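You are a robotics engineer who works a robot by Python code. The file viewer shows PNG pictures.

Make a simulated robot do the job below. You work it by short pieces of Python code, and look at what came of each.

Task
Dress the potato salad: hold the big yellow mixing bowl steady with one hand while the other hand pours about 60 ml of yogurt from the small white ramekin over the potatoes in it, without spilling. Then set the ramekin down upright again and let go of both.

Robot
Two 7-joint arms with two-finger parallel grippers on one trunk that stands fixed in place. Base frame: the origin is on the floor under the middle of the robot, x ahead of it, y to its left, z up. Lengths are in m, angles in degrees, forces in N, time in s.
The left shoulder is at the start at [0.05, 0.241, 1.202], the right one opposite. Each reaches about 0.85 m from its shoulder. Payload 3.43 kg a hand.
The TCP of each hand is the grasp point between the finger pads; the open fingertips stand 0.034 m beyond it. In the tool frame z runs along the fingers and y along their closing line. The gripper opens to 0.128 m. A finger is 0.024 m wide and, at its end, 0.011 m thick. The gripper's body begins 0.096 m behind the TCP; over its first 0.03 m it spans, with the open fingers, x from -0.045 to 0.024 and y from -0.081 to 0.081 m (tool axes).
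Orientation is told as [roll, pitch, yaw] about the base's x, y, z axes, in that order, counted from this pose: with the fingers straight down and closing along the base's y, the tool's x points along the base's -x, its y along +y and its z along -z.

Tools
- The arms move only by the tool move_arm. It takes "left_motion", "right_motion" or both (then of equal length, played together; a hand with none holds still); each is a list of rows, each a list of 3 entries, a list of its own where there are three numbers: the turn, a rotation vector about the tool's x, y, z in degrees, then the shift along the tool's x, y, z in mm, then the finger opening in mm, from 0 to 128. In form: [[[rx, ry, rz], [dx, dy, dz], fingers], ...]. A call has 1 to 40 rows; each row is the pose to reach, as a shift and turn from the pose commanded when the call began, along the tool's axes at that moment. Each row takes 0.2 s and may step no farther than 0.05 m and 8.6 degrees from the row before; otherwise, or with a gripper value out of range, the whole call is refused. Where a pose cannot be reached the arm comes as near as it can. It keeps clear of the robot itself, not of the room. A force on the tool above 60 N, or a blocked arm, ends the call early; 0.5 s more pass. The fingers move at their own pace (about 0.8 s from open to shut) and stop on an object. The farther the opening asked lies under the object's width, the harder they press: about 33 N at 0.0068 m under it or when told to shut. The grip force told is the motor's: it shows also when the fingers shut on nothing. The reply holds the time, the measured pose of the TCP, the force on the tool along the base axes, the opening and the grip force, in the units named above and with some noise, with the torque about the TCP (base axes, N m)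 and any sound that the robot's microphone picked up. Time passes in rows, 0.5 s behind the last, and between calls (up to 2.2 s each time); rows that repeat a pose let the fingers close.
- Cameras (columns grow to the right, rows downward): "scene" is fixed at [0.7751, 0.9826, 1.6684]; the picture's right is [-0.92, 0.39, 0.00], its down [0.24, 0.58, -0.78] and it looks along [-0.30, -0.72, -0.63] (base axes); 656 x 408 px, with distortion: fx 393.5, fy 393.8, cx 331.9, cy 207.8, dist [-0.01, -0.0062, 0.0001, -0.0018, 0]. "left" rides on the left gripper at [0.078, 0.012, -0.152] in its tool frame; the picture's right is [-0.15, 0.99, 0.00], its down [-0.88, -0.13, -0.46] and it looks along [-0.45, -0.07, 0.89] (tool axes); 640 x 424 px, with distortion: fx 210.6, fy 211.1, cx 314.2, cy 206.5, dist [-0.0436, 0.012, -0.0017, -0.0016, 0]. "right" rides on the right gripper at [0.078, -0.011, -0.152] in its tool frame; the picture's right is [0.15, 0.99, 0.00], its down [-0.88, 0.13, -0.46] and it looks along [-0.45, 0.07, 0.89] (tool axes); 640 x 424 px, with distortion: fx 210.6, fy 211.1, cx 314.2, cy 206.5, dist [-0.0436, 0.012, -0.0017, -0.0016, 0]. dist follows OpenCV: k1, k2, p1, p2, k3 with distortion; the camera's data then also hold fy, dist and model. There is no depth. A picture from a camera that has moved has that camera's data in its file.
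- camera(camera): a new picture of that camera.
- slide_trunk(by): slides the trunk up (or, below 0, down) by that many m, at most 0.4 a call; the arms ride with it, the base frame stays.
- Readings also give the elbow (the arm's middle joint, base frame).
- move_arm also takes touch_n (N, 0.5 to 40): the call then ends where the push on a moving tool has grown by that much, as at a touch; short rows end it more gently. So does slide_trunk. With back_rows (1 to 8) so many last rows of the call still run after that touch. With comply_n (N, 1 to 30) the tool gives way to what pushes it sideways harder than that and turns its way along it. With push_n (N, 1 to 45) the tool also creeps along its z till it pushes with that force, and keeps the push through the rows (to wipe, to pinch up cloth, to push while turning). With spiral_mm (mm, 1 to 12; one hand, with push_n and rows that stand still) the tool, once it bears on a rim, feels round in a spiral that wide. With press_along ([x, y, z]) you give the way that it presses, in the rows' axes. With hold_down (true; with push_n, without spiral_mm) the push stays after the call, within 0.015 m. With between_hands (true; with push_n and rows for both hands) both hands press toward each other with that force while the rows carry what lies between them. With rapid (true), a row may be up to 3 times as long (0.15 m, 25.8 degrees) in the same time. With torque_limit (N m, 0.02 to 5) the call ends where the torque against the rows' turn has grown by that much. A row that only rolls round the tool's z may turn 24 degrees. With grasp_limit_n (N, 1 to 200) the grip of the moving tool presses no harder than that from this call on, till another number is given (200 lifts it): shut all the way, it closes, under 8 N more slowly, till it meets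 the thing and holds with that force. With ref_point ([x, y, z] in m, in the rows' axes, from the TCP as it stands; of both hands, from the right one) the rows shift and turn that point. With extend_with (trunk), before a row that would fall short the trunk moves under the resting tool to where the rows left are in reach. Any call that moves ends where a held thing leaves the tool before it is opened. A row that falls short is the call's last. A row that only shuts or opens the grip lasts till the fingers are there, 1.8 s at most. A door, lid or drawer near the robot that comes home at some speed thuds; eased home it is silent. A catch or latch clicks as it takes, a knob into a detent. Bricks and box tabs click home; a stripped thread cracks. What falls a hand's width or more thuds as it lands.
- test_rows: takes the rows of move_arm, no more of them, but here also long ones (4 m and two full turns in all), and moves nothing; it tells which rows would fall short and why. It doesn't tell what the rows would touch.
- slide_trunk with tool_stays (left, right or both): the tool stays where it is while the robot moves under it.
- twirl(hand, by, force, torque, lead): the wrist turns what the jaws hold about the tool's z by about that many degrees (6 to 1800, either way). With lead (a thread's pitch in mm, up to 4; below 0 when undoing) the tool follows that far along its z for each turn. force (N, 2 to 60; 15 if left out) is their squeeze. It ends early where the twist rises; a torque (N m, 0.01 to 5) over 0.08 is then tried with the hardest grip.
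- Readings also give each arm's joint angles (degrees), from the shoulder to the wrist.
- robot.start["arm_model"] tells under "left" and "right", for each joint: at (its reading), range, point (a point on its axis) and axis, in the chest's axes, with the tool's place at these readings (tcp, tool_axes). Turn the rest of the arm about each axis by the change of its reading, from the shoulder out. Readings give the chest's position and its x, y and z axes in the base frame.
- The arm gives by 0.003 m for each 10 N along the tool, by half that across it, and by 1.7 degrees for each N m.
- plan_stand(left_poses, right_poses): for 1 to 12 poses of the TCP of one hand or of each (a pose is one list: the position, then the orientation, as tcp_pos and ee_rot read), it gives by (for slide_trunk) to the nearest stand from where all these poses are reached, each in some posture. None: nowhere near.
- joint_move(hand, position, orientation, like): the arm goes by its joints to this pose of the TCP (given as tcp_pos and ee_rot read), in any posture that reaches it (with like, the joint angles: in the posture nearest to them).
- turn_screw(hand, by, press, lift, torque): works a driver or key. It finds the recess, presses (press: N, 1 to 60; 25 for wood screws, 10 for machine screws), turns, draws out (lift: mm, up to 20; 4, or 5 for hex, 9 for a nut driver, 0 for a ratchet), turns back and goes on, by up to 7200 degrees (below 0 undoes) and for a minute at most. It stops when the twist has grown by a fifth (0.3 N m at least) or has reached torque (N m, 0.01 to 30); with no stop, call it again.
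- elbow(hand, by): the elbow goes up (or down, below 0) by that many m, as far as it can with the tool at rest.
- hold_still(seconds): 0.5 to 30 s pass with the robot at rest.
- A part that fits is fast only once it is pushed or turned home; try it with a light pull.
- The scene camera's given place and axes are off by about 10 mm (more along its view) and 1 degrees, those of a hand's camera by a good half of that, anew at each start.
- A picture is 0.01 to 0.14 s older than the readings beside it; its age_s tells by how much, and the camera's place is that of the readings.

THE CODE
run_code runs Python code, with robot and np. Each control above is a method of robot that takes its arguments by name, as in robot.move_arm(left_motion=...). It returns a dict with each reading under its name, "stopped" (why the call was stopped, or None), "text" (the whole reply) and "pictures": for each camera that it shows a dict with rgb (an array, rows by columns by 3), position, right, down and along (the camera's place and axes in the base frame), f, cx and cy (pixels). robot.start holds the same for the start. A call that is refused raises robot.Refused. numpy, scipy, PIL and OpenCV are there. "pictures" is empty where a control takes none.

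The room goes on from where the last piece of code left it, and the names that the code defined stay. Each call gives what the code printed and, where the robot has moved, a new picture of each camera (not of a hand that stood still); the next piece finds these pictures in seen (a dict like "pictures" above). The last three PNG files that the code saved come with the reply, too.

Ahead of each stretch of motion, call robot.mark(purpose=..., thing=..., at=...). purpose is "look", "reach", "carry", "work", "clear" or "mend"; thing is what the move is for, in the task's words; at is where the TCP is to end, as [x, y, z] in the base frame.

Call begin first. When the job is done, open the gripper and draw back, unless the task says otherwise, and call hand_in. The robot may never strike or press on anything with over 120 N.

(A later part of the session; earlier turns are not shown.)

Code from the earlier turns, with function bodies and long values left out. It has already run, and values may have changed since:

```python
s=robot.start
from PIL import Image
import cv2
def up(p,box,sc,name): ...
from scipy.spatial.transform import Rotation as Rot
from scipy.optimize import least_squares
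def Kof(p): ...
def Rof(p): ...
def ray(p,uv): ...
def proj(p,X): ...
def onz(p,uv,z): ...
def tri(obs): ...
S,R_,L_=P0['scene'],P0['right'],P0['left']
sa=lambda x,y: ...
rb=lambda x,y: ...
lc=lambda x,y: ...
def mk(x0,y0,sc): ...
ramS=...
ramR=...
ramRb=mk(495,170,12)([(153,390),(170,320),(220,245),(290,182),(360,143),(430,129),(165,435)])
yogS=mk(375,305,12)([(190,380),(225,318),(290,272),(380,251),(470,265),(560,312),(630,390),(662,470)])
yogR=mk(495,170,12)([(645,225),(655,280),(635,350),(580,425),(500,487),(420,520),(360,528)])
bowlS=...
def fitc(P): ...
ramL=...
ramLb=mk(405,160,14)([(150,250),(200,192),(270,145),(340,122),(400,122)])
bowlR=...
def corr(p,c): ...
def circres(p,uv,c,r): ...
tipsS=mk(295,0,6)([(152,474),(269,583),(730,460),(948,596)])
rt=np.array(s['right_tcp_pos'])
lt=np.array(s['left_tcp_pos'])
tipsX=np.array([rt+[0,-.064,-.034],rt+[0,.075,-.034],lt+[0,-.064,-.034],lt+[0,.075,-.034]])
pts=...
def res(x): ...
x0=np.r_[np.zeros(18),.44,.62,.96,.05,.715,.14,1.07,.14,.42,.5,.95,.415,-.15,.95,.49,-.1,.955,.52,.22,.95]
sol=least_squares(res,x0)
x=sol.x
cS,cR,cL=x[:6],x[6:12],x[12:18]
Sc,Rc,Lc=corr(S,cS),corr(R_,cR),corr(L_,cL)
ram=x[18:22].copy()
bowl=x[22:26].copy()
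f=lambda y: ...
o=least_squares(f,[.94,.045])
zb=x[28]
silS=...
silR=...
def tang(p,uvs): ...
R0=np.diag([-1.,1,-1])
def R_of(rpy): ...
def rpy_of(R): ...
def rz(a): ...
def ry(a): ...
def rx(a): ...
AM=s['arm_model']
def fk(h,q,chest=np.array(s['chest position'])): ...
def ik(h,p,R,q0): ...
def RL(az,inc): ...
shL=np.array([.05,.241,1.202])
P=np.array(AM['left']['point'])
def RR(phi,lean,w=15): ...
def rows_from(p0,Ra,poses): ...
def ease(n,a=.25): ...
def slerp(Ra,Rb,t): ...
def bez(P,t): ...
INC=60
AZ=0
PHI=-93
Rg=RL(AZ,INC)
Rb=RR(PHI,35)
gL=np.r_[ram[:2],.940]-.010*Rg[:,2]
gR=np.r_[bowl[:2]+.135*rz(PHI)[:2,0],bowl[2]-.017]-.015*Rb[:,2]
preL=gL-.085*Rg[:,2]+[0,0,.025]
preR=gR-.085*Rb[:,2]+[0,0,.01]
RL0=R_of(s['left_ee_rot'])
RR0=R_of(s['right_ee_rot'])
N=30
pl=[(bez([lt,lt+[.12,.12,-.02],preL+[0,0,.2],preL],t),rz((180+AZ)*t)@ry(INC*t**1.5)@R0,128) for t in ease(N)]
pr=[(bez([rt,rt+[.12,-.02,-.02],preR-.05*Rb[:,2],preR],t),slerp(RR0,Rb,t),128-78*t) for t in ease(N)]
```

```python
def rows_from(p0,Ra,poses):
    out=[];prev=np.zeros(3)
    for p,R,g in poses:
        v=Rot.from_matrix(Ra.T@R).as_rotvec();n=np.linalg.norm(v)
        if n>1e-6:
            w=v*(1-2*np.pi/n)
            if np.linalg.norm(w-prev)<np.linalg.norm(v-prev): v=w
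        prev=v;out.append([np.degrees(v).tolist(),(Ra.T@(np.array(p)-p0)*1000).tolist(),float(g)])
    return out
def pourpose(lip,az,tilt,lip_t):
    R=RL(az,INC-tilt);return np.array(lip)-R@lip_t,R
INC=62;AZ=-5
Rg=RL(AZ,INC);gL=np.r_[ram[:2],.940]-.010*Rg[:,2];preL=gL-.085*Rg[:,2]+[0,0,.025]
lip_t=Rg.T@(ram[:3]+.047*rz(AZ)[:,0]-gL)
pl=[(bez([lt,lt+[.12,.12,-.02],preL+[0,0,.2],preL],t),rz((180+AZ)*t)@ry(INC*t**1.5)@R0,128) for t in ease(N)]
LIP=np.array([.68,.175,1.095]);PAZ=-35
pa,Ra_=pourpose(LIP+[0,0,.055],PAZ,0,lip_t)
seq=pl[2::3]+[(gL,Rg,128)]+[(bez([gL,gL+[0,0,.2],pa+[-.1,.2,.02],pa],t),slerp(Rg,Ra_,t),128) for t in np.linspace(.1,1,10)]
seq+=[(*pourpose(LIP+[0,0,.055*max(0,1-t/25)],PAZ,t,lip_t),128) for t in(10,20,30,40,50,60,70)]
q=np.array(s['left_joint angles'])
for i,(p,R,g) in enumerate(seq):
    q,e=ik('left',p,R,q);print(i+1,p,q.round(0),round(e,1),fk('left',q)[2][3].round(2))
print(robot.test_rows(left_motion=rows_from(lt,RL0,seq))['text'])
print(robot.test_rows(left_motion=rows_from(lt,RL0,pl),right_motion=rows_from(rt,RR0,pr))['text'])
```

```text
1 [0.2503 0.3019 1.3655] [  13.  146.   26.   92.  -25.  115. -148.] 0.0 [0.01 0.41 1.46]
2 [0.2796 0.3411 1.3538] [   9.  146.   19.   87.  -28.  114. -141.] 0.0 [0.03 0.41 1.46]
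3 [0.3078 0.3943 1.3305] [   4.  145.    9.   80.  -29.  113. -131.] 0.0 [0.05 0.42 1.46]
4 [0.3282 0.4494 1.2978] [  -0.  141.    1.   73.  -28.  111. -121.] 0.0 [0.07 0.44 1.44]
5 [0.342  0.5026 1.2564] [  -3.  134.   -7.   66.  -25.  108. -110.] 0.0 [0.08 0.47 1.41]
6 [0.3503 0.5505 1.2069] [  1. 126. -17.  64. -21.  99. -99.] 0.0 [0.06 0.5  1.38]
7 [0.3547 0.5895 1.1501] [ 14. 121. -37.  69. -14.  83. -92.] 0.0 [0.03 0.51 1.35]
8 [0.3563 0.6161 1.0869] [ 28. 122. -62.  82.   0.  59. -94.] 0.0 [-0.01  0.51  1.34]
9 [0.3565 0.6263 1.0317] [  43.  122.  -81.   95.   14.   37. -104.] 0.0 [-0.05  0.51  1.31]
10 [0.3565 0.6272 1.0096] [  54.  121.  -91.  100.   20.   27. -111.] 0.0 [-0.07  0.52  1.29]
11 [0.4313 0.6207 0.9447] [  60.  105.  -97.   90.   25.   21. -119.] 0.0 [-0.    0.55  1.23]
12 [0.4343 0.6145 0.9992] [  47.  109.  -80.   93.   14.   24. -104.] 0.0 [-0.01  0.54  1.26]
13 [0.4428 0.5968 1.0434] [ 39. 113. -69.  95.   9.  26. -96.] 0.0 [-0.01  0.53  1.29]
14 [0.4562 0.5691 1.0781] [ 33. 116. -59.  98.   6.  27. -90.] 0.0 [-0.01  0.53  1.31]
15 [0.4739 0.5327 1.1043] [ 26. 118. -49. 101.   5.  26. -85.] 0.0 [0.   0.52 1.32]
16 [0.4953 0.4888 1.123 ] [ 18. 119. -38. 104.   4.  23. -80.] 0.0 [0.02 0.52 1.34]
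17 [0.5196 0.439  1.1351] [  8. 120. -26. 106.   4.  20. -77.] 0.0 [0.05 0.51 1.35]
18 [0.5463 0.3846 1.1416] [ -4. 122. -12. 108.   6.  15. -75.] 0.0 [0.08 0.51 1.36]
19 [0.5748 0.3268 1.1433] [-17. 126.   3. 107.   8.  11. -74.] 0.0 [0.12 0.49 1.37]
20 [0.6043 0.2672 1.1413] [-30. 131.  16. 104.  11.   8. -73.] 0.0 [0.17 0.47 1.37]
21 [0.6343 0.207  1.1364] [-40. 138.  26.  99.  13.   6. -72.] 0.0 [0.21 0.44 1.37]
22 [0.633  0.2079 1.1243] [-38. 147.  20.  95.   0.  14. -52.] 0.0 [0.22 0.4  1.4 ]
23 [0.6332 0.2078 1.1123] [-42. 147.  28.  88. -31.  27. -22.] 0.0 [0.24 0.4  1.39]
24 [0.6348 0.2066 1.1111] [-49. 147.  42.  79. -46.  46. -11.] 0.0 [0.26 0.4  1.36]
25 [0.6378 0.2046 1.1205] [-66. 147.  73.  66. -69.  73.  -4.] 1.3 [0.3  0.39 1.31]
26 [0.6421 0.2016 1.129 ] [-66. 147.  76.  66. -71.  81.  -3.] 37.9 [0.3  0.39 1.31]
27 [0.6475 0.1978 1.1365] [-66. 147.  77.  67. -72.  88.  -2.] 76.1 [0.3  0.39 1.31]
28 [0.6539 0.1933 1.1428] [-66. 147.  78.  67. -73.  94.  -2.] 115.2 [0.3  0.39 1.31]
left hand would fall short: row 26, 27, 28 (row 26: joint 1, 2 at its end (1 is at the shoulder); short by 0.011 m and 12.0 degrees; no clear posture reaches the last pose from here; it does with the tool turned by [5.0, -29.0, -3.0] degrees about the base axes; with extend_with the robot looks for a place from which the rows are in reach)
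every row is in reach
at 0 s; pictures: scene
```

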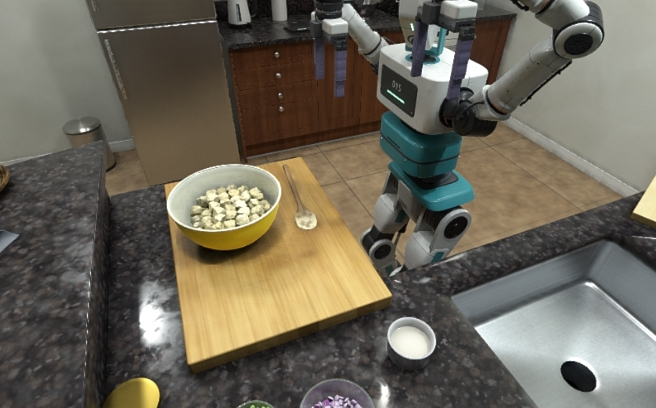

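```python
for seed in([0,60,-40,100,0,0,0],[0,45,-10,100,-60,40,40],[-10,70,-30,100,-60,20,0]):
    q=np.array(seed,float);print(seed)
    for i,(p,R,g) in enumerate(seq):
        if i<9: continue
        q,e=ik('left',p,R,q);print(i+1,p,q.round(0),round(e,1),fk('left',q)[2][3].round(2))
```

```text
[0, 60, -40, 100, 0, 0, 0]
10 [0.3565 0.6272 1.0096] [ 72. 122. -98. 100.  -7.  26. -90.] 0.0 [-0.09  0.51  1.25]
11 [0.4313 0.6207 0.9447] [  83.  106. -113.   90.    1.   19. -100.] 0.0 [-0.02  0.54  1.2 ]
12 [0.4343 0.6145 0.9992] [ 70. 109. -94.  93. -10.  24. -85.] 0.0 [-0.03  0.54  1.23]
13 [0.4428 0.5968 1.0434] [ 62. 111. -82.  95. -17.  27. -75.] 0.0 [-0.03  0.54  1.25]
14 [0.4562 0.5691 1.0781] [ 56. 111. -71.  98. -23.  28. -67.] 0.0 [-0.03  0.54  1.26]
15 [0.4739 0.5327 1.1043] [ 50. 111. -61. 101. -28.  28. -58.] 0.0 [-0.02  0.54  1.27]
16 [0.4953 0.4888 1.123 ] [ 41. 109. -49. 104. -35.  27. -49.] 0.0 [0.   0.54 1.28]
17 [0.5196 0.439  1.1351] [ 28. 106. -32. 107. -45.  26. -37.] 0.0 [0.03 0.54 1.28]
18 [0.5463 0.3846 1.1416] [  0. 109.  -6. 108. -44.  20. -33.] 0.0 [0.07 0.53 1.3 ]
19 [0.5748 0.3268 1.1433] [-19. 117.  12. 107. -39.  14. -32.] 0.0 [0.12 0.52 1.33]
20 [0.6043 0.2672 1.1413] [-33. 125.  23. 104. -35.   9. -31.] 0.0 [0.17 0.49 1.35]
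21 [0.6343 0.207  1.1364] [-43. 134.  32.  99. -33.   7. -30.] 0.0 [0.21 0.46 1.35]
22 [0.633  0.2079 1.1243] [-41. 141.  29.  95. -31.  16. -26.] 0.0 [0.22 0.43 1.38]
23 [0.6332 0.2078 1.1123] [-42. 147.  28.  88. -31.  27. -22.] 0.0 [0.24 0.4  1.39]
24 [0.6348 0.2066 1.1111] [-49. 147.  42.  79. -46.  46. -11.] 0.0 [0.26 0.4  1.36]
25 [0.6378 0.2046 1.1205] [-66. 147.  73.  66. -69.  73.  -4.] 1.3 [0.3  0.39 1.31]
26 [0.6421 0.2016 1.129 ] [-66. 147.  76.  66. -71.  81.  -3.] 37.9 [0.3  0.39 1.31]
27 [0.6475 0.1978 1.1365] [-66. 147.  77.  67. -72.  88.  -2.] 76.1 [0.3  0.39 1.31]
28 [0.6539 0.1933 1.1428] [-66. 147.  78.  67. -73.  94.  -2.] 115.2 [0.3  0.39 1.31]
[0, 45, -10, 100, -60, 40, 40]
10 [0.3565 0.6272 1.0096] [-35.  42.  66. 100. -86.  64. -43.] 0.0 [-0.07  0.46  1.02]
11 [0.4313 0.6207 0.9447] [-23.  45.  47.  90. -91.  54. -46.] 0.0 [-0.02  0.47  1.  ]
12 [0.4343 0.6145 0.9992] [-24.  50.  51.  93. -89.  59. -42.] 0.0 [-0.01  0.49  1.02]
13 [0.4428 0.5968 1.0434] [-23.  54.  53.  95. -87.  63. -38.] 0.0 [-0.01  0.5   1.04]
14 [0.4562 0.5691 1.0781] [-22.  58.  53.  98. -86.  64. -33.] 0.0 [0.   0.51 1.06]
15 [0.4739 0.5327 1.1043] [-21.  63.  50. 101. -85.  63. -28.] 0.0 [0.02 0.52 1.08]
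16 [0.4953 0.4888 1.123 ] [-19.  69.  44. 104. -84.  59. -22.] 0.0 [0.03 0.53 1.1 ]
17 [0.5196 0.439  1.1351] [-18.  77.  37. 107. -81.  51. -17.] 0.0 [0.05 0.55 1.14]
18 [0.5463 0.3846 1.1416] [-24.  91.  32. 108. -75.  37. -13.] 0.0 [0.07 0.55 1.21]
19 [0.5748 0.3268 1.1433] [-33. 105.  34. 107. -70.  25.  -9.] 0.0 [0.11 0.54 1.27]
20 [0.6043 0.2672 1.1413] [-42. 117.  38. 104. -67.  17.  -5.] 0.0 [0.16 0.51 1.31]
21 [0.6343 0.207  1.1364] [-49. 129.  42.  99. -65.  12.  -3.] 0.0 [0.21 0.47 1.32]
22 [0.633  0.2079 1.1243] [-49. 133.  44.  95. -60.  24.  -5.] 0.0 [0.23 0.46 1.34]
23 [0.6332 0.2078 1.1123] [-50. 138.  45.  88. -56.  35.  -6.] 0.0 [0.24 0.44 1.34]
24 [0.6348 0.2066 1.1111] [-52. 145.  47.  79. -52.  48.  -8.] 0.0 [0.26 0.41 1.35]
25 [0.6378 0.2046 1.1205] [-66. 147.  73.  66. -69.  73.  -4.] 1.3 [0.3  0.39 1.31]
26 [0.6421 0.2016 1.129 ] [-66. 147.  76.  66. -71.  81.  -3.] 37.9 [0.3  0.39 1.31]
27 [0.6475 0.1978 1.1365] [-66. 147.  77.  67. -72.  88.  -2.] 76.1 [0.3  0.39 1.31]
28 [0.6539 0.1933 1.1428] [-66. 147.  78.  67. -73.  94.  -2.] 115.2 [0.3  0.39 1.31]
[-10, 70, -30, 100, -60, 20, 0]
10 [0.3565 0.6272 1.0096] [  85.  123. -103.  100.  -27.   29.  -75.] 0.0 [-0.1   0.51  1.21]
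11 [0.4313 0.6207 0.9447] [  98.  109. -122.   90.  -19.   20.  -84.] 0.0 [-0.03  0.54  1.18]
12 [0.4343 0.6145 0.9992] [  88.  110. -105.   93.  -29.   26.  -71.] 0.0 [-0.04  0.54  1.2 ]
13 [0.4428 0.5968 1.0434] [ 82. 110. -94.  95. -36.  30. -62.] 0.0 [-0.04  0.54  1.21]
14 [0.4562 0.5691 1.0781] [ 79. 110. -85.  98. -42.  33. -53.] 0.0 [-0.03  0.54  1.22]
15 [0.4739 0.5327 1.1043] [ 76. 107. -78. 101. -48.  34. -44.] 0.0 [-0.02  0.54  1.22]
16 [0.4953 0.4888 1.123 ] [ 75. 103. -72. 104. -56.  35. -34.] 0.0 [-0.    0.55  1.22]
17 [0.5196 0.439  1.1351] [ 75.  97. -68. 107. -66.  36. -23.] 0.0 [0.03 0.55 1.21]
18 [0.5463 0.3846 1.1416] [ 77.  89. -67. 108. -76.  38. -12.] 0.0 [0.07 0.55 1.2 ]
19 [0.5748 0.3268 1.1433] [ 79.  80. -68. 107. -86.  39.  -3.] 0.0 [0.12 0.54 1.2 ]
20 [0.6043 0.2672 1.1413] [ 80.  70. -69. 104. -93.  40.   3.] 0.0 [0.17 0.53 1.19]
21 [0.6343 0.207  1.1364] [ 82.  59. -71.  99. -98.  41.   7.] 0.0 [0.22 0.5  1.18]
22 [0.633  0.2079 1.1243] [ 86.  55. -72.  95. -95.  53.   5.] 0.0 [0.24 0.48 1.19]
23 [0.6332 0.2078 1.1123] [ 90.  49. -75.  88. -93.  64.   4.] 0.0 [0.27 0.46 1.21]
24 [0.6348 0.2066 1.1111] [ 94.  42. -77.  79. -91.  75.   2.] 0.0 [0.29 0.43 1.23]
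25 [0.6378 0.2046 1.1205] [ 99.  33. -79.  66. -89.  86.  -2.] 0.0 [0.32 0.39 1.25]
26 [0.6421 0.2016 1.129 ] [103.  22. -81.  47. -88.  96.  -8.] 0.0 [0.34 0.34 1.27]
27 [0.6475 0.1978 1.1365] [106.   0. -85.   8. -92. 104. -27.] 4.3 [0.35 0.22 1.29]
28 [0.6539 0.1933 1.1428] [106.  -2. -88.   8. -93. 109. -26.] 38.1 [0.35 0.21 1.29]
at 0 s; pictures: none, as the robot has not moved
```

```python
def ik_el(h,p,R,q0,ez):
    rg=np.array(AM[h]['range']);q0=np.clip(q0,rg[:,0]+.1,rg[:,1]-.1)
    def f(q):
        a,b,P=fk(h,q);return np.r_[(a-p)*1000,Rot.from_matrix(b@R.T).as_rotvec()*300,(P[3,2]-ez)*200,(q-q0)*.005]
    o=least_squares(f,q0,bounds=(rg[:,0],rg[:,1]));return o.x,np.linalg.norm(o.fun[:6])
def jac(h,q):
    m=AM[h];R=np.eye(3);t=np.zeros(3);P=[];A=[]
    for i in range(7):
        p=np.array(m['point'][i]);a=np.array(m['axis'][i]);P.append(R@p+t);A.append(R@a)
        Ri=cv2.Rodrigues(a*np.radians(q[i]-m['at'][i]))[0];t=t+R@(p-Ri@p);R=R@Ri
    e=R@np.array(m['tcp'])+t;P=np.array(P);A=np.array(A)
    return e+s['chest position'],R@np.array(m['tool_axes']).T,np.r_[np.cross(A,e-P).T,A.T]
def track(h,q,poses):
    q=np.array(q,float);out=[]
    for p,R,g in poses:
        for k in range(40):
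            e,Re,J=jac(h,q);d=np.r_[p-e,cv2.Rodrigues(R@Re.T)[0].ravel()]
            if np.linalg.norm(d)<2e-4:break
            dq=np.degrees(J.T@np.linalg.solve(J@J.T+1e-5*np.eye(6),d));q=q+dq*min(1,3/abs(dq).max())
        out.append(q.copy())
    return np.array(out)
for az in(-25,-5,15,30):
  for paz in(-35,-20):
   for ez in(1.0,1.04):
    Rg_=RL(az,INC);g_=np.r_[ram[:2],.940]-.010*Rg_[:,2]
    pa,Ra_=pourpose(LIP+[0,0,.055],paz,0,lip_t)
    sq=[(bez([g_,g_+[0,0,.2],pa+[-.03,.2,.02],pa],t),slerp(Rg_,Ra_,t),128) for t in np.linspace(.1,1,10)]
    sq+=[(*pourpose(LIP+[0,0,.055*max(0,1-t/25)],paz,t,lip_t),128) for t in(10,20,30,40,50)]
    q,e=ik_el('left',g_,Rg_,np.array([-23,45,47,90,-91,54,-46.]),ez)
    Q=track('left',q,sq);print(az,paz,ez,q.round(0),Q[9].round(0),Q[-1].round(0),fk('left',Q[9])[2][3].round(2))
```

```text
-25 -35 1.0 [  1.  47.  48.  67. -91.  84. -71.] [  50.   36.  -18.   99. -118.   71.   -5.] [  89.   15.  -44.   47. -122.  110.  -12.] [0.25 0.42 1.05]
-25 -35 1.04 [-14.  56.  39.  67. -71.  71. -73.] [-43. 134.  31.  99. -25.   6. -37.] [-53. 172.  23.  47. -18.  73. -25.] [0.21 0.46 1.35]
-25 -20 1.0 [  1.  47.  48.  67. -91.  84. -71.] [  49.   34.  -23.  109. -139.   76.   17.] [  87.   14.  -40.   53. -129.  113.    5.] [0.26 0.41 1.04]
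-25 -20 1.04 [-14.  56.  39.  67. -71.  71. -73.] [ -51.  131.   48.  109. -131.   28.   72.] [-59. 162.  54.  53. -53.  78.   5.] [0.22 0.47 1.33]
-5 -35 1.0 [-22.  44.  47.  90. -92.  55. -46.] [-45. 132.  35.  99. -45.   8. -20.] [-56. 167.  36.  47. -32.  75. -20.] [0.21 0.46 1.34]
-5 -35 1.04 [-33.  51.  45.  90. -81.  45. -47.] [-48. 129.  41.  99. -62.  11.  -5.] [-59. 164.  47.  47. -43.  78. -16.] [0.21 0.47 1.33]
-5 -20 1.0 [-22.  44.  47.  90. -92.  55. -46.] [ -50.  131.   47.  109. -131.   28.   72.] [-59. 162.  54.  53. -52.  78.   5.] [0.22 0.47 1.33]
-5 -20 1.04 [-33.  51.  45.  90. -81.  45. -47.] [ -56.  128.   56.  109. -129.   31.   66.] [-61. 161.  60.  53. -59.  80.   7.] [0.22 0.48 1.31]
15 -35 1.0 [ -29.   42.   43.  106. -125.   41.   -5.] [-50. 128.  44.  99. -66.  12.  -2.] [-59. 163.  50.  47. -46.  79. -15.] [0.21 0.48 1.32]
15 -35 1.04 [ -38.   49.   42.  106. -125.   33.    5.] [-55. 125.  52.  99. -76.  17.   4.] [-61. 161.  56.  47. -52.  81. -14.] [0.21 0.49 1.3 ]
15 -20 1.0 [ -29.   42.   43.  106. -125.   41.   -5.] [ -50.  131.   46.  109. -131.   27.   73.] [-58. 162.  53.  53. -52.  78.   5.] [0.22 0.46 1.33]
15 -20 1.04 [ -38.   49.   42.  106. -125.   33.    5.] [ -55.  128.   54.  109. -129.   31.   67.] [-61. 161.  59.  53. -58.  80.   7.] [0.22 0.47 1.31]
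30 -35 1.0 [ -28.   43.   35.  113. -157.   47.   32.] [-54. 126.  50.  99. -74.  16.   3.] [-61. 162.  55.  47. -51.  80. -14.] [0.21 0.48 1.3 ]
30 -35 1.04 [ -36.   51.   34.  113. -160.   43.   45.] [-61. 123.  59.  99. -81.  20.   6.] [-63. 160.  62.  47. -57.  83. -13.] [0.21 0.49 1.28]
30 -20 1.0 [ -28.   43.   35.  113. -157.   47.   32.] [ -50.  131.   47.  109. -131.   27.   73.] [-59. 162.  53.  53. -52.  78.   5.] [0.22 0.46 1.33]
30 -20 1.04 [ -36.   51.   34.  113. -160.   43.   45.] [ -57.  128.   56.  109. -128.   32.   66.] [-61. 161.  61.  53. -59.  81.   7.] [0.22 0.48 1.3 ]
at 0 s; pictures: none, as the robot has not moved
```

```python
def fullseq(az,paz,c2=[-.03,.2,.02],pw=1.5,rp=1):
    Rg_=RL(az,INC);g_=np.r_[ram[:2],.940]-.010*Rg_[:,2];pre=g_-.085*Rg_[:,2]+[0,0,.025]
    pl=[(bez([lt,lt+[.12,.12,-.02],pre+[0,0,.2],pre],t),rz((180+az)*t)@ry(INC*t**pw)@R0,128) for t in ease(N)]
    pa,Ra_=pourpose(LIP+[0,0,.055],paz,0,lip_t)
    sq=pl[2::3]+[(g_,Rg_,128)]+[(bez([g_,g_+[0,0,.2],pa+c2,pa],t),slerp(Rg_,Ra_,t**rp),128) for t in np.linspace(.1,1,10)]
    sq+=[(*pourpose(LIP+[0,0,.055*max(0,1-t/25)],paz,t,lip_t),128) for t in(10,20,30,40,50)]
    return sq
for az in(-40,-30,-20,-5,10,20,30,45):
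  for paz in(-35,-20):
    sq=fullseq(az,paz);Q=track('left',s['left_joint angles'],sq)
    print(az,paz,Q[10].round(0),Q[20].round(0),Q[-1].round(0),robot.test_rows(left_motion=rows_from(lt,RL0,sq))['text'][:100])
```

```text
-40 -35 [-136.  129.   63.  -27.   38.  108. -102.] [-120.  189.   29.  -84.   17.   97.  -46.] [-90. 184.  10. -32.  -4. 112. -34.] left hand would fall short: row 6, 7, 8, 11, 26 (row 6: joint 6 at its end (1 is at the shoulder); s
-40 -20 [-136.  129.   63.  -27.   38.  108. -102.] [-125.  196.   22.  -94.    3.   90.  -33.] [-92. 188.  15. -38. -13. 113. -20.] left hand would fall short: row 6, 7, 8, 11, 26 (row 6: joint 6 at its end (1 is at the shoulder); s
-30 -35 [  20.   93.  -58.   60.    8.   59. -111.] [-41. 137.  28.  99.   1.   6. -62.] [-51. 179.   5.  47.   2.  72. -33.] left hand would fall short: row 26 (row 26: joint 1, 2 at its end (1 is at the shoulder); short by 0
-30 -20 [  20.   93.  -58.   60.    8.   59. -111.] [-35. 147.  22. 109.  18. -15. -59.] [-49. 190. -13.  53.  21.  70. -25.] left hand would fall short: row 26 (row 26: joint 1, 2 at its end (1 is at the shoulder); short by 0
-20 -35 [  40.   99.  -80.   74.   16.   44. -114.] [-42. 135.  29.  99. -13.   6. -49.] [-52. 175.  15.  47.  -9.  72. -29.] left hand would fall short: row 26 (row 26: joint 1, 2 at its end (1 is at the shoulder); short by 0
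-20 -20 [  40.   99.  -80.   74.   16.   44. -114.] [-34. 150.  19. 109.   8. -14. -47.] [-48. 186.  -5.  53.  13.  69. -22.] left hand would fall short: row 26 (row 26: joint 1, 2 at its end (1 is at the shoulder); short by 0
-5 -35 [  68.  105. -103.   90.   17.   20. -112.] [-42. 136.  29.  99. -11.   6. -50.] [-52. 175.  14.  47.  -8.  72. -29.] left hand would fall short: row 26 (row 26: joint 1, 2 at its end (1 is at the shoulder); short by 0
-5 -20 [  68.  105. -103.   90.   17.   20. -112.] [-34. 150.  20. 109.   9. -14. -48.] [-48. 187.  -6.  53.  14.  69. -22.] left hand would fall short: row 26 (row 26: joint 1, 2 at its end (1 is at the shoulder); short by 0
10 -35 [  87.  109. -115.  103.   -5.   -5.  -89.] [-41. 137.  27.  99.   5.   6. -65.] [-51. 180.   3.  47.   4.  72. -34.] left hand would fall short: row 26 (row 26: joint 1, 2 at its end (1 is at the shoulder); short by 0
10 -20 [  87.  109. -115.  103.   -5.   -5.  -89.] [-36. 146.  24. 109.  21. -16. -64.] [-49. 191. -15.  53.  24.  70. -27.] left hand would fall short: row 26 (row 26: joint 1, 2 at its end (1 is at the shoulder); short by 0
20 -35 [  65.  106. -100.  109.  -15.  -22.  -67.] [-40. 138.  26.  99.  16.   6. -75.] [-51. 183.  -4.  47.  12.  72. -38.] left hand would fall short: row 26 (row 26: joint 1, 2 at its end (1 is at the shoulder); short by 0
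20 -20 [  65.  106. -100.  109.  -15.  -22.  -67.] [-38. 143.  27. 109.  30. -17. -75.] [-50. 194. -21.  53.  31.  71. -29.] left hand would fall short: row 26 (row 26: joint 1, 2 at its end (1 is at the shoulder); short by 0
30 -35 [ 36. 103. -75. 113.  -9. -38. -61.] [-40. 138.  26.  99.  15.   6. -74.] [-51. 183.  -3.  47.  12.  72. -37.] left hand would fall short: row 26 (row 26: joint 1, 2 at its end (1 is at the shoulder); short by 0
30 -20 [ 36. 103. -75. 113.  -9. -38. -61.] [-37. 144.  27. 109.  29. -17. -74.] [-50. 193. -21.  53.  30.  71. -29.] left hand would fall short: row 26 (row 26: joint 1, 2 at its end (1 is at the shoulder); short by 0
45 -35 [-11. 103. -29. 116.   5. -58. -56.] [-41. 136.  28.  99.  -5.   6. -56.] [-51. 177.   9.  47.  -3.  72. -31.] left hand would fall short: row 26 (row 26: joint 1, 2 at its end (1 is at the shoulder); short by 0
45 -20 [-11. 103. -29. 116.   5. -58. -56.] [-34. 149.  20. 109.  12. -15. -51.] [-48. 188.  -8.  53.  16.  69. -23.] left hand would fall short: row 26 (row 26: joint 1, 2 at its end (1 is at the shoulder); short by 0
at 0 s; pictures: scene
```

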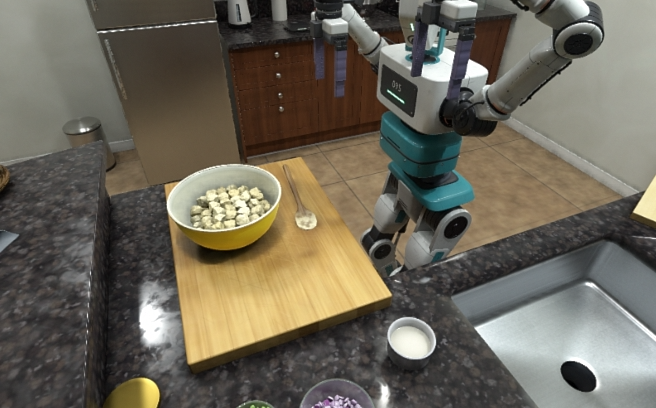

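```python
rg=np.array(AM['left']['range'])
def selfmotion(h,p,R,q,sgn,n=40,st=12):
    q=track(h,q,[(p,R,0)])[0];out=[];prev=None
    for i in range(n):
        out.append(q.copy());J=jac(h,q)[2];v=np.linalg.svd(J)[2][-1]
        if prev is None: v=v*np.sign(v[0])*sgn
        elif v@prev<0: v=-v
        prev=v;q=track(h,q+v*st,[(p,R,0)])[0]
        if (q<rg[:,0]).any() or (q>rg[:,1]).any(): break
    return out
for az in(-30,-20,-10):
    sq=fullseq(az,-35)[9:]
    print('AZ',az)
    for seed in([85,115,-103,90,-27,35,-75],[-20,45,55,85,-86,70,-50]):
        for q in selfmotion('left',sq[0][0],sq[0][1],seed,1,n=6):
            Q=track('left',q,sq);mg=np.minimum(Q-rg[:,0],rg[:,1]-Q).min(0)
            print(q.round(0),Q[11].round(0),Q[-1].round(0),'margin',mg.min().round(0),mg.argmin()+1,'elb',fk('left',Q[1])[2][3].round(2),'maxstep',abs(np.diff(Q,axis=0)).max().round(0))
```

```text
AZ -30
[  95.  104. -110.   60.  -18.   70.  -96.] [ 105.   60. -101.   99.  -89.   29.    8.] [ 112.   21. -105.   47.  -69.   87.  -10.] margin 20.0 3 elb [0.05 0.55 1.19] maxstep 18.0
[ 104.  105. -115.   60.  -23.   71.  -93.] [ 112.   59. -111.   99.  -86.   25.    8.] [ 114.   21. -112.   47.  -62.   85.  -11.] margin 11.0 3 elb [0.05 0.55 1.19] maxstep 22.0
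[ 113.  106. -119.   60.  -29.   72.  -91.] [ 120.   57. -122.   99.  -81.   20.    6.] [ 117.   19. -119.   47.  -56.   82.  -13.] margin 0.0 3 elb [0.04 0.55 1.18] maxstep 28.0
[ 122.  108. -122.   60.  -35.   74.  -88.] [ 127.   54. -131.   99.  -73.   15.    2.] [ 119.   18. -126.   47.  -50.   80.  -14.] margin -9.0 3 elb [0.04 0.55 1.16] maxstep 34.0
[ 131.  109. -124.   60.  -42.   76.  -85.] [ 132.   51. -139.   99.  -62.   11.   -5.] [ 122.   16. -133.   47.  -43.   78.  -16.] margin -10.0 3 elb [0.03 0.54 1.14] maxstep 33.0
[ 139.  111. -126.   60.  -49.   79.  -82.] [ 135.   48. -144.   99.  -49.    8.  -16.] [ 124.   14. -141.   47.  -35.   76.  -19.] margin -8.0 3 elb [0.03 0.54 1.11] maxstep 29.0
[-14.  60.  55.  60. -74.  91. -75.] [  55.   45.  -31.   99. -112.   62.   -1.] [  92.   18.  -54.   47. -113.  106.  -10.] margin 9.0 6 elb [0.05 0.5  1.04] maxstep 18.0
[ -7.  58.  57.  60. -82.  96. -74.] [  51.   40.  -23.   99. -116.   68.   -4.] [  90.   16.  -47.   47. -119.  109.  -12.] margin 6.0 6 elb [0.07 0.49 1.02] maxstep 18.0
[ -0.  55.  59.  60. -89. 100. -74.] [  48.   33.  -14.   99. -121.   75.   -7.] [  88.   14.  -40.   47. -126.  111.  -13.] margin 4.0 6 elb [0.08 0.48 1.01] maxstep 18.0
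[  7.  53.  62.  60. -97. 105. -74.] [  47.   24.   -6.   99. -127.   82.  -12.] [  87.   12.  -33.   47. -134.  113.  -15.] margin 2.0 6 elb [0.1  0.47 1.  ] maxstep 18.0
[  13.   51.   65.   60. -106.  110.  -75.] [  46.   16.    1.   99. -133.   88.  -18.] [  85.    9.  -24.   47. -143.  116.  -18.] margin -1.0 6 elb [0.12 0.46 1.  ] maxstep 18.0
[  19.   49.   68.   60. -114.  114.  -77.] [  47.    8.    9.   99. -141.   94.  -24.] [  84.    6.  -16.   47. -153.  118.  -22.] margin -3.0 6 elb [0.14 0.45 1.  ] maxstep 18.0
AZ -20
[  92.  114. -106.   78.  -22.   54.  -87.] [ 96.  60. -90.  99. -93.  33.   8.] [108.  22. -96.  47. -76.  90.  -9.] margin 21.0 3 elb [0.01 0.55 1.18] maxstep 20.0
[ 100.  115. -109.   78.  -29.   55.  -83.] [103.  60. -99.  99. -90.  30.   8.] [ 111.   22. -103.   47.  -70.   88.  -10.] margin 15.0 3 elb [0.   0.55 1.17] maxstep 23.0
[ 108.  116. -112.   78.  -36.   57.  -79.] [ 110.   59. -108.   99.  -87.   26.    8.] [ 114.   21. -110.   47.  -64.   85.  -11.] margin 10.0 3 elb [-0.    0.54  1.15] maxstep 25.0
[ 117.  118. -114.   78.  -43.   60.  -75.] [ 118.   57. -118.   99.  -82.   21.    7.] [ 116.   20. -117.   47.  -58.   83.  -12.] margin 7.0 3 elb [-0.01  0.54  1.13] maxstep 26.0
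[ 125.  120. -115.   78.  -50.   63.  -72.] [ 125.   55. -129.   99.  -75.   16.    4.] [ 119.   18. -124.   47.  -51.   81.  -14.] margin 6.0 3 elb [-0.01  0.53  1.11] maxstep 26.0
[ 133.  122. -117.   78.  -57.   67.  -69.] [ 131.   51. -138.   99.  -63.   11.   -4.] [ 121.   17. -132.   47.  -44.   78.  -16.] margin 6.0 3 elb [-0.01  0.52  1.09] maxstep 25.0
[-22.  51.  63.  78. -79.  83. -62.] [  56.   46.  -32.   99. -111.   61.   -0.] [  93.   18.  -54.   47. -113.  106.  -10.] margin 9.0 6 elb [0.02 0.49 1.01] maxstep 20.0
[-14.  49.  65.  78. -86.  88. -62.] [  52.   40.  -23.   99. -115.   67.   -3.] [  91.   17.  -48.   47. -118.  108.  -11.] margin 7.0 6 elb [0.04 0.47 0.99] maxstep 18.0
[ -7.  46.  66.  78. -93.  94. -62.] [  49.   33.  -15.   99. -120.   74.   -7.] [  89.   15.  -41.   47. -125.  111.  -13.] margin 4.0 6 elb [0.06 0.46 0.98] maxstep 18.0
[   0.   44.   68.   78. -100.  100.  -62.] [  47.   26.   -7.   99. -126.   81.  -12.] [  87.   12.  -34.   47. -133.  113.  -15.] margin 2.0 6 elb [0.09 0.45 0.97] maxstep 18.0
[   7.   42.   70.   78. -107.  105.  -64.] [  46.   17.    0.   99. -132.   87.  -17.] [  85.    9.  -26.   47. -142.  115.  -18.] margin -0.0 6 elb [0.11 0.44 0.97] maxstep 18.0
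[  14.   40.   73.   78. -115.  110.  -66.] [  47.   10.    7.   99. -139.   93.  -23.] [  84.    6.  -18.   47. -151.  117.  -21.] margin -2.0 6 elb [0.13 0.43 0.97] maxstep 18.0
AZ -10
[  88.  121. -104.   93.  -25.   37.  -79.] [ 86.  60. -76.  99. -97.  39.   7.] [104.  22. -86.  47. -85.  94.  -8.] margin 21.0 6 elb [-0.02  0.54  1.18] maxstep 20.0
[  95.  122. -106.   93.  -33.   39.  -74.] [ 93.  60. -86.  99. -94.  35.   8.] [107.  22. -93.  47. -79.  91.  -9.] margin 19.0 3 elb [-0.03  0.54  1.16] maxstep 21.0
[ 102.  123. -108.   93.  -41.   42.  -69.] [101.  60. -96.  99. -91.  31.   8.] [ 110.   22. -101.   47.  -72.   89.  -10.] margin 16.0 3 elb [-0.03  0.54  1.15] maxstep 23.0
[ 109.  124. -110.   93.  -48.   45.  -64.] [ 108.   59. -105.   99.  -88.   27.    8.] [ 113.   21. -108.   47.  -66.   86.  -11.] margin 14.0 3 elb [-0.04  0.53  1.13] maxstep 23.0
[ 117.  126. -112.   93.  -55.   48.  -60.] [ 116.   58. -116.   99.  -84.   23.    7.] [ 116.   20. -115.   47.  -60.   84.  -12.] margin 12.0 3 elb [-0.04  0.53  1.11] maxstep 23.0
[ 124.  128. -113.   93.  -62.   53.  -57.] [ 123.   56. -126.   99.  -78.   18.    5.] [ 118.   19. -122.   47.  -53.   81.  -13.] margin 11.0 3 elb [-0.04  0.52  1.09] maxstep 23.0
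[-26.  43.  66.  93. -86.  74. -50.] [  56.   46.  -32.   99. -111.   61.   -0.] [  93.   18.  -54.   47. -113.  106.  -10.] margin 9.0 6 elb [0.   0.47 0.99] maxstep 25.0
[-19.  41.  67.  93. -92.  80. -50.] [  52.   41.  -24.   99. -115.   67.   -3.] [  91.   17.  -48.   47. -118.  108.  -11.] margin 7.0 6 elb [0.02 0.45 0.97] maxstep 18.0
[-11.  39.  69.  93. -98.  87. -50.] [  49.   34.  -15.   99. -120.   73.   -7.] [  89.   15.  -41.   47. -125.  111.  -13.] margin 4.0 6 elb [0.05 0.44 0.96] maxstep 18.0
[  -4.   36.   70.   93. -104.   93.  -52.] [  47.   26.   -8.   99. -126.   80.  -11.] [  87.   12.  -34.   47. -132.  113.  -15.] margin 2.0 6 elb [0.07 0.42 0.95] maxstep 18.0
[   4.   34.   72.   93. -110.  100.  -53.] [  46.   18.   -1.   99. -132.   86.  -16.] [  85.   10.  -27.   47. -141.  115.  -18.] margin -0.0 6 elb [0.1  0.41 0.95] maxstep 18.0
[  11.   33.   75.   93. -117.  106.  -56.] [  47.   11.    6.   99. -138.   92.  -22.] [  84.    7.  -19.   47. -150.  117.  -21.] margin -2.0 6 elb [0.13 0.4  0.94] maxstep 18.0
at 0 s; pictures: none, as the robot has not moved
```

```python
AZ=-15;Rg=RL(AZ,INC);gL=np.r_[ram[:2],.940]-.010*Rg[:,2];preL=gL-.085*Rg[:,2]+[0,0,.035]
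sq=[(preL,Rg,128)]+fullseq(AZ,-35)[10:]
Q=track('left',[94,118,-106,85,-28,46,-80],sq);print(Q.round(0));qpre=Q[0]
q0=np.array(s['left_joint angles'])
for t in np.linspace(0,1,11):
    p,R,P=fk('left',q0+(qpre-q0)*t);print(p.round(3),R[:,2].round(2),P[3].round(2))
```

```text
[[  93.  118. -104.   86.  -29.   47.  -79.]
 [ 105.  106. -127.   80.  -17.   36.  -91.]
 [  98.  107. -112.   83.  -27.   40.  -78.]
 [  95.  106. -102.   86.  -35.   43.  -68.]
 [  93.  104.  -94.   89.  -41.   44.  -59.]
 [  92.  101.  -89.   92.  -48.   43.  -50.]
 [  91.   96.  -86.   95.  -54.   42.  -41.]
 [  92.   90.  -84.   97.  -62.   41.  -31.]
 [  92.   83.  -84.   99.  -69.   39.  -21.]
 [  93.   76.  -85.  100.  -77.   37.  -12.]
 [  94.   68.  -86.  100.  -85.   35.   -2.]
 [  95.   60.  -88.   99.  -93.   34.    8.]
 [  98.   56.  -89.   95.  -89.   46.    6.]
 [ 101.   50.  -90.   88.  -86.   56.    4.]
 [ 104.   43.  -92.   79.  -82.   68.    1.]
 [ 106.   34.  -93.   66.  -79.   79.   -2.]
 [ 108.   22.  -95.   47.  -77.   91.   -9.]]
[0.237 0.287 1.368] [-0.  0. -1.] [0.   0.41 1.46]
[0.253 0.327 1.367] [ 0.14 -0.14 -0.98] [-0.03  0.42  1.44]
[0.267 0.375 1.362] [ 0.28 -0.25 -0.93] [-0.05  0.44  1.42]
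[0.278 0.427 1.35 ] [ 0.42 -0.32 -0.85] [-0.07  0.45  1.39]
[0.286 0.48  1.329] [ 0.55 -0.36 -0.75] [-0.09  0.47  1.36]
[0.294 0.529 1.297] [ 0.66 -0.37 -0.66] [-0.1   0.48  1.33]
[0.302 0.573 1.254] [ 0.74 -0.35 -0.58] [-0.11  0.49  1.3 ]
[0.313 0.607 1.202] [ 0.79 -0.32 -0.51] [-0.11  0.5   1.27]
[0.327 0.629 1.143] [ 0.83 -0.29 -0.47] [-0.1   0.51  1.24]
[0.343 0.641 1.081] [ 0.85 -0.26 -0.46] [-0.09  0.52  1.21]
[0.359 0.642 1.02 ] [ 0.85 -0.23 -0.47] [-0.08  0.52  1.19]
at 0 s; pictures: none, as the robot has not moved
```

```python
def show(r):
    print(r['text'])
robot.mark(purpose='reach',thing='small white ramekin',at=preL.round(3).tolist())
r=robot.joint_move(hand='left',position=preL.tolist(),orientation=rpy_of(Rg).tolist(),like=qpre.tolist());show(r)
robot.mark(purpose='reach',thing='big yellow mixing bowl',at=preR.round(3).tolist())
rt1=np.array(r['right_tcp_pos']);RR1=R_of(r['right_ee_rot'])
pr=[(bez([rt1,rt1+[.12,-.01,-.02],preR-.06*Rb[:,2],preR],t),slerp(RR1,Rb,t),128-78*t) for t in ease(14)]
r=robot.move_arm(right_motion=rows_from(rt1,RR1,pr));show(r)
```

```text
clock: 4.3
left_tcp_pos: [0.3582, 0.6414, 1.0198]
left_ee_rot: [-0.5, 62.0, 164.5]
left_wrist_force: [0.3, 0.0, -0.1]
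left_torque: [0.0, 0.03, 0.0]
left_gripper_width: 0.128
left_finger_force: 0.1
left_joint angles: [91.4, 118.4, -103.7, 86.5, -27.1, 46.3, -80.4]
left_elbow: [-0.0818, 0.5198, 1.1919]
right_tcp_pos: [0.373, 0.0148, 1.2878]
right_ee_rot: [0.1, 0.0, -0.1]
right_wrist_force: [0.7, -0.4, -0.1]
right_torque: [0.01, 0.01, 0.01]
right_gripper_width: 0.1279
right_finger_force: 0.0
right_joint angles: [136.3, 5.3, -92.3, 70.6, -46.2, 105.9, -109.1]
right_elbow: [0.2649, -0.2504, 1.429]
trunk travel left (down, up): [-0.374, 0.027]
chest position: [-0.0016, -0.0001, 1.2036]
chest axes: [[1.0, 0.0, 0.0], [0.0, 1.0, 0.0], [0.0, 0.0, 1.0]]
clock: 7.5
left_tcp_pos: [0.3581, 0.6413, 1.0202]
left_ee_rot: [-0.6, 61.9, 164.4]
left_wrist_force: [0.6, 0.4, 0.1]
left_torque: [-0.02, 0.03, 0.02]
left_gripper_width: 0.128
left_finger_force: 0.1
left_joint angles: [91.3, 118.5, -103.5, 86.5, -27.2, 46.4, -80.3]
left_elbow: [-0.0808, 0.5206, 1.1944]
right_tcp_pos: [0.6445, -0.0095, 1.1428]
right_ee_rot: [18.3, -33.5, -13.2]
right_wrist_force: [0.0, 0.6, -1.3]
right_torque: [0.01, -0.03, -0.01]
right_gripper_width: 0.0507
right_finger_force: 0.0
right_joint angles: [117.9, 12.8, -109.4, 74.2, -86.9, 58.0, -108.0]
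right_elbow: [0.3232, -0.2894, 1.3405]
right joints allow a turn about the tool's z of: [280.0, -60.0]
trunk travel left (down, up): [-0.374, 0.027]
chest position: [-0.0016, -0.0002, 1.2031]
chest axes: [[1.0, 0.0, 0.0], [0.0, 1.0, 0.0001], [0.0, -0.0001, 1.0]]
at 7 s; pictures: scene, right, left
```

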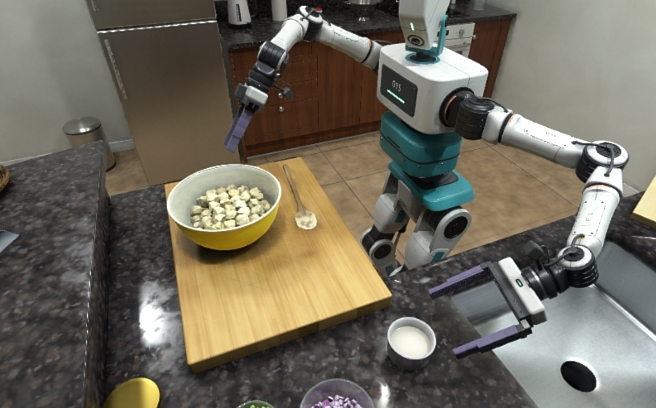

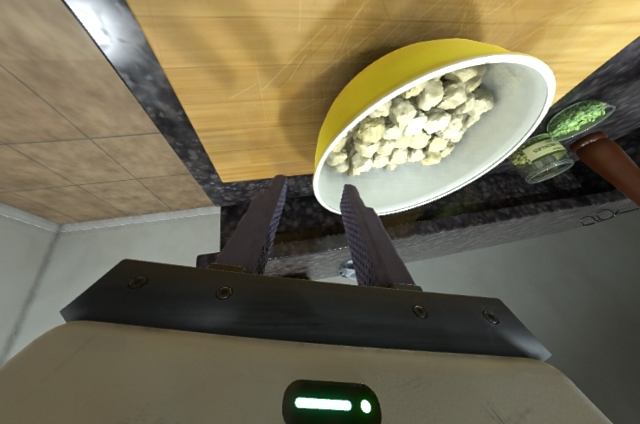

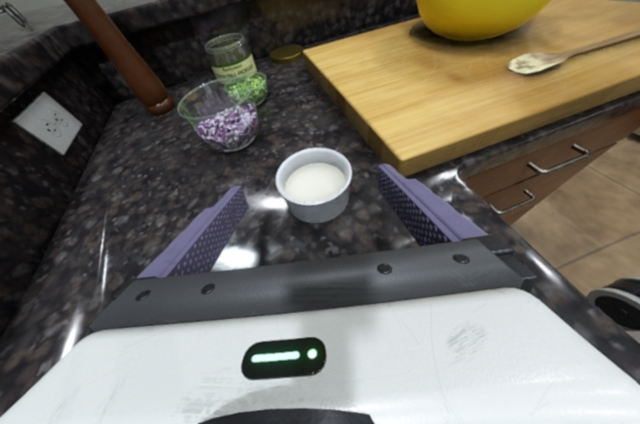

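```python
P1=dict(seen);r1=r
from PIL import ImageDraw
def circ(c,rad,n=72,R=np.eye(3)):
    a=np.linspace(0,2*np.pi,n,endpoint=False);return np.array(c)+(rad*np.c_[np.cos(a),np.sin(a),0*a])@R.T
def over(p,box,sc,name,sets):
    im=Image.fromarray(p['rgb']).crop(box);im=im.resize((im.width*sc,im.height*sc),Image.BICUBIC);d=ImageDraw.Draw(im)
    for uv,col in sets:
        for u,v in uv:
            x=(u-box[0]+.5)*sc-.5;y=(v-box[1]+.5)*sc-.5;d.ellipse([x-2,y-2,x+2,y+2],fill=col)
    im.save(name)
L1=corr(P1['left'],cL);R1=corr(P1['right'],cR);S1=corr(P1['scene'],cS)
over(L1,(265,135,365,235),10,'a.png',[(proj(L1,circ(ram[:3],ram[3])),'red')])
over(R1,(290,30,570,230),4,'b.png',[(proj(R1,circ(bowl[:3],bowl[3])),'red')])
def tipc(r,h):
    p=np.array(r[h+'_tcp_pos']);R=R_of(r[h+'_ee_rot']);w=r[h+'_gripper_width']/2
    return np.array([p+R@[x,sg*y,.034] for sg in(-1,1) for y in(w,w+.011) for x in(-.012,.012)])
over(S1,(380,270,500,380),9,'c.png',[(proj(S1,tipc(r,'left')),'red')])
```

```text
at 7 s; pictures: a.png, b.png, c.png
```

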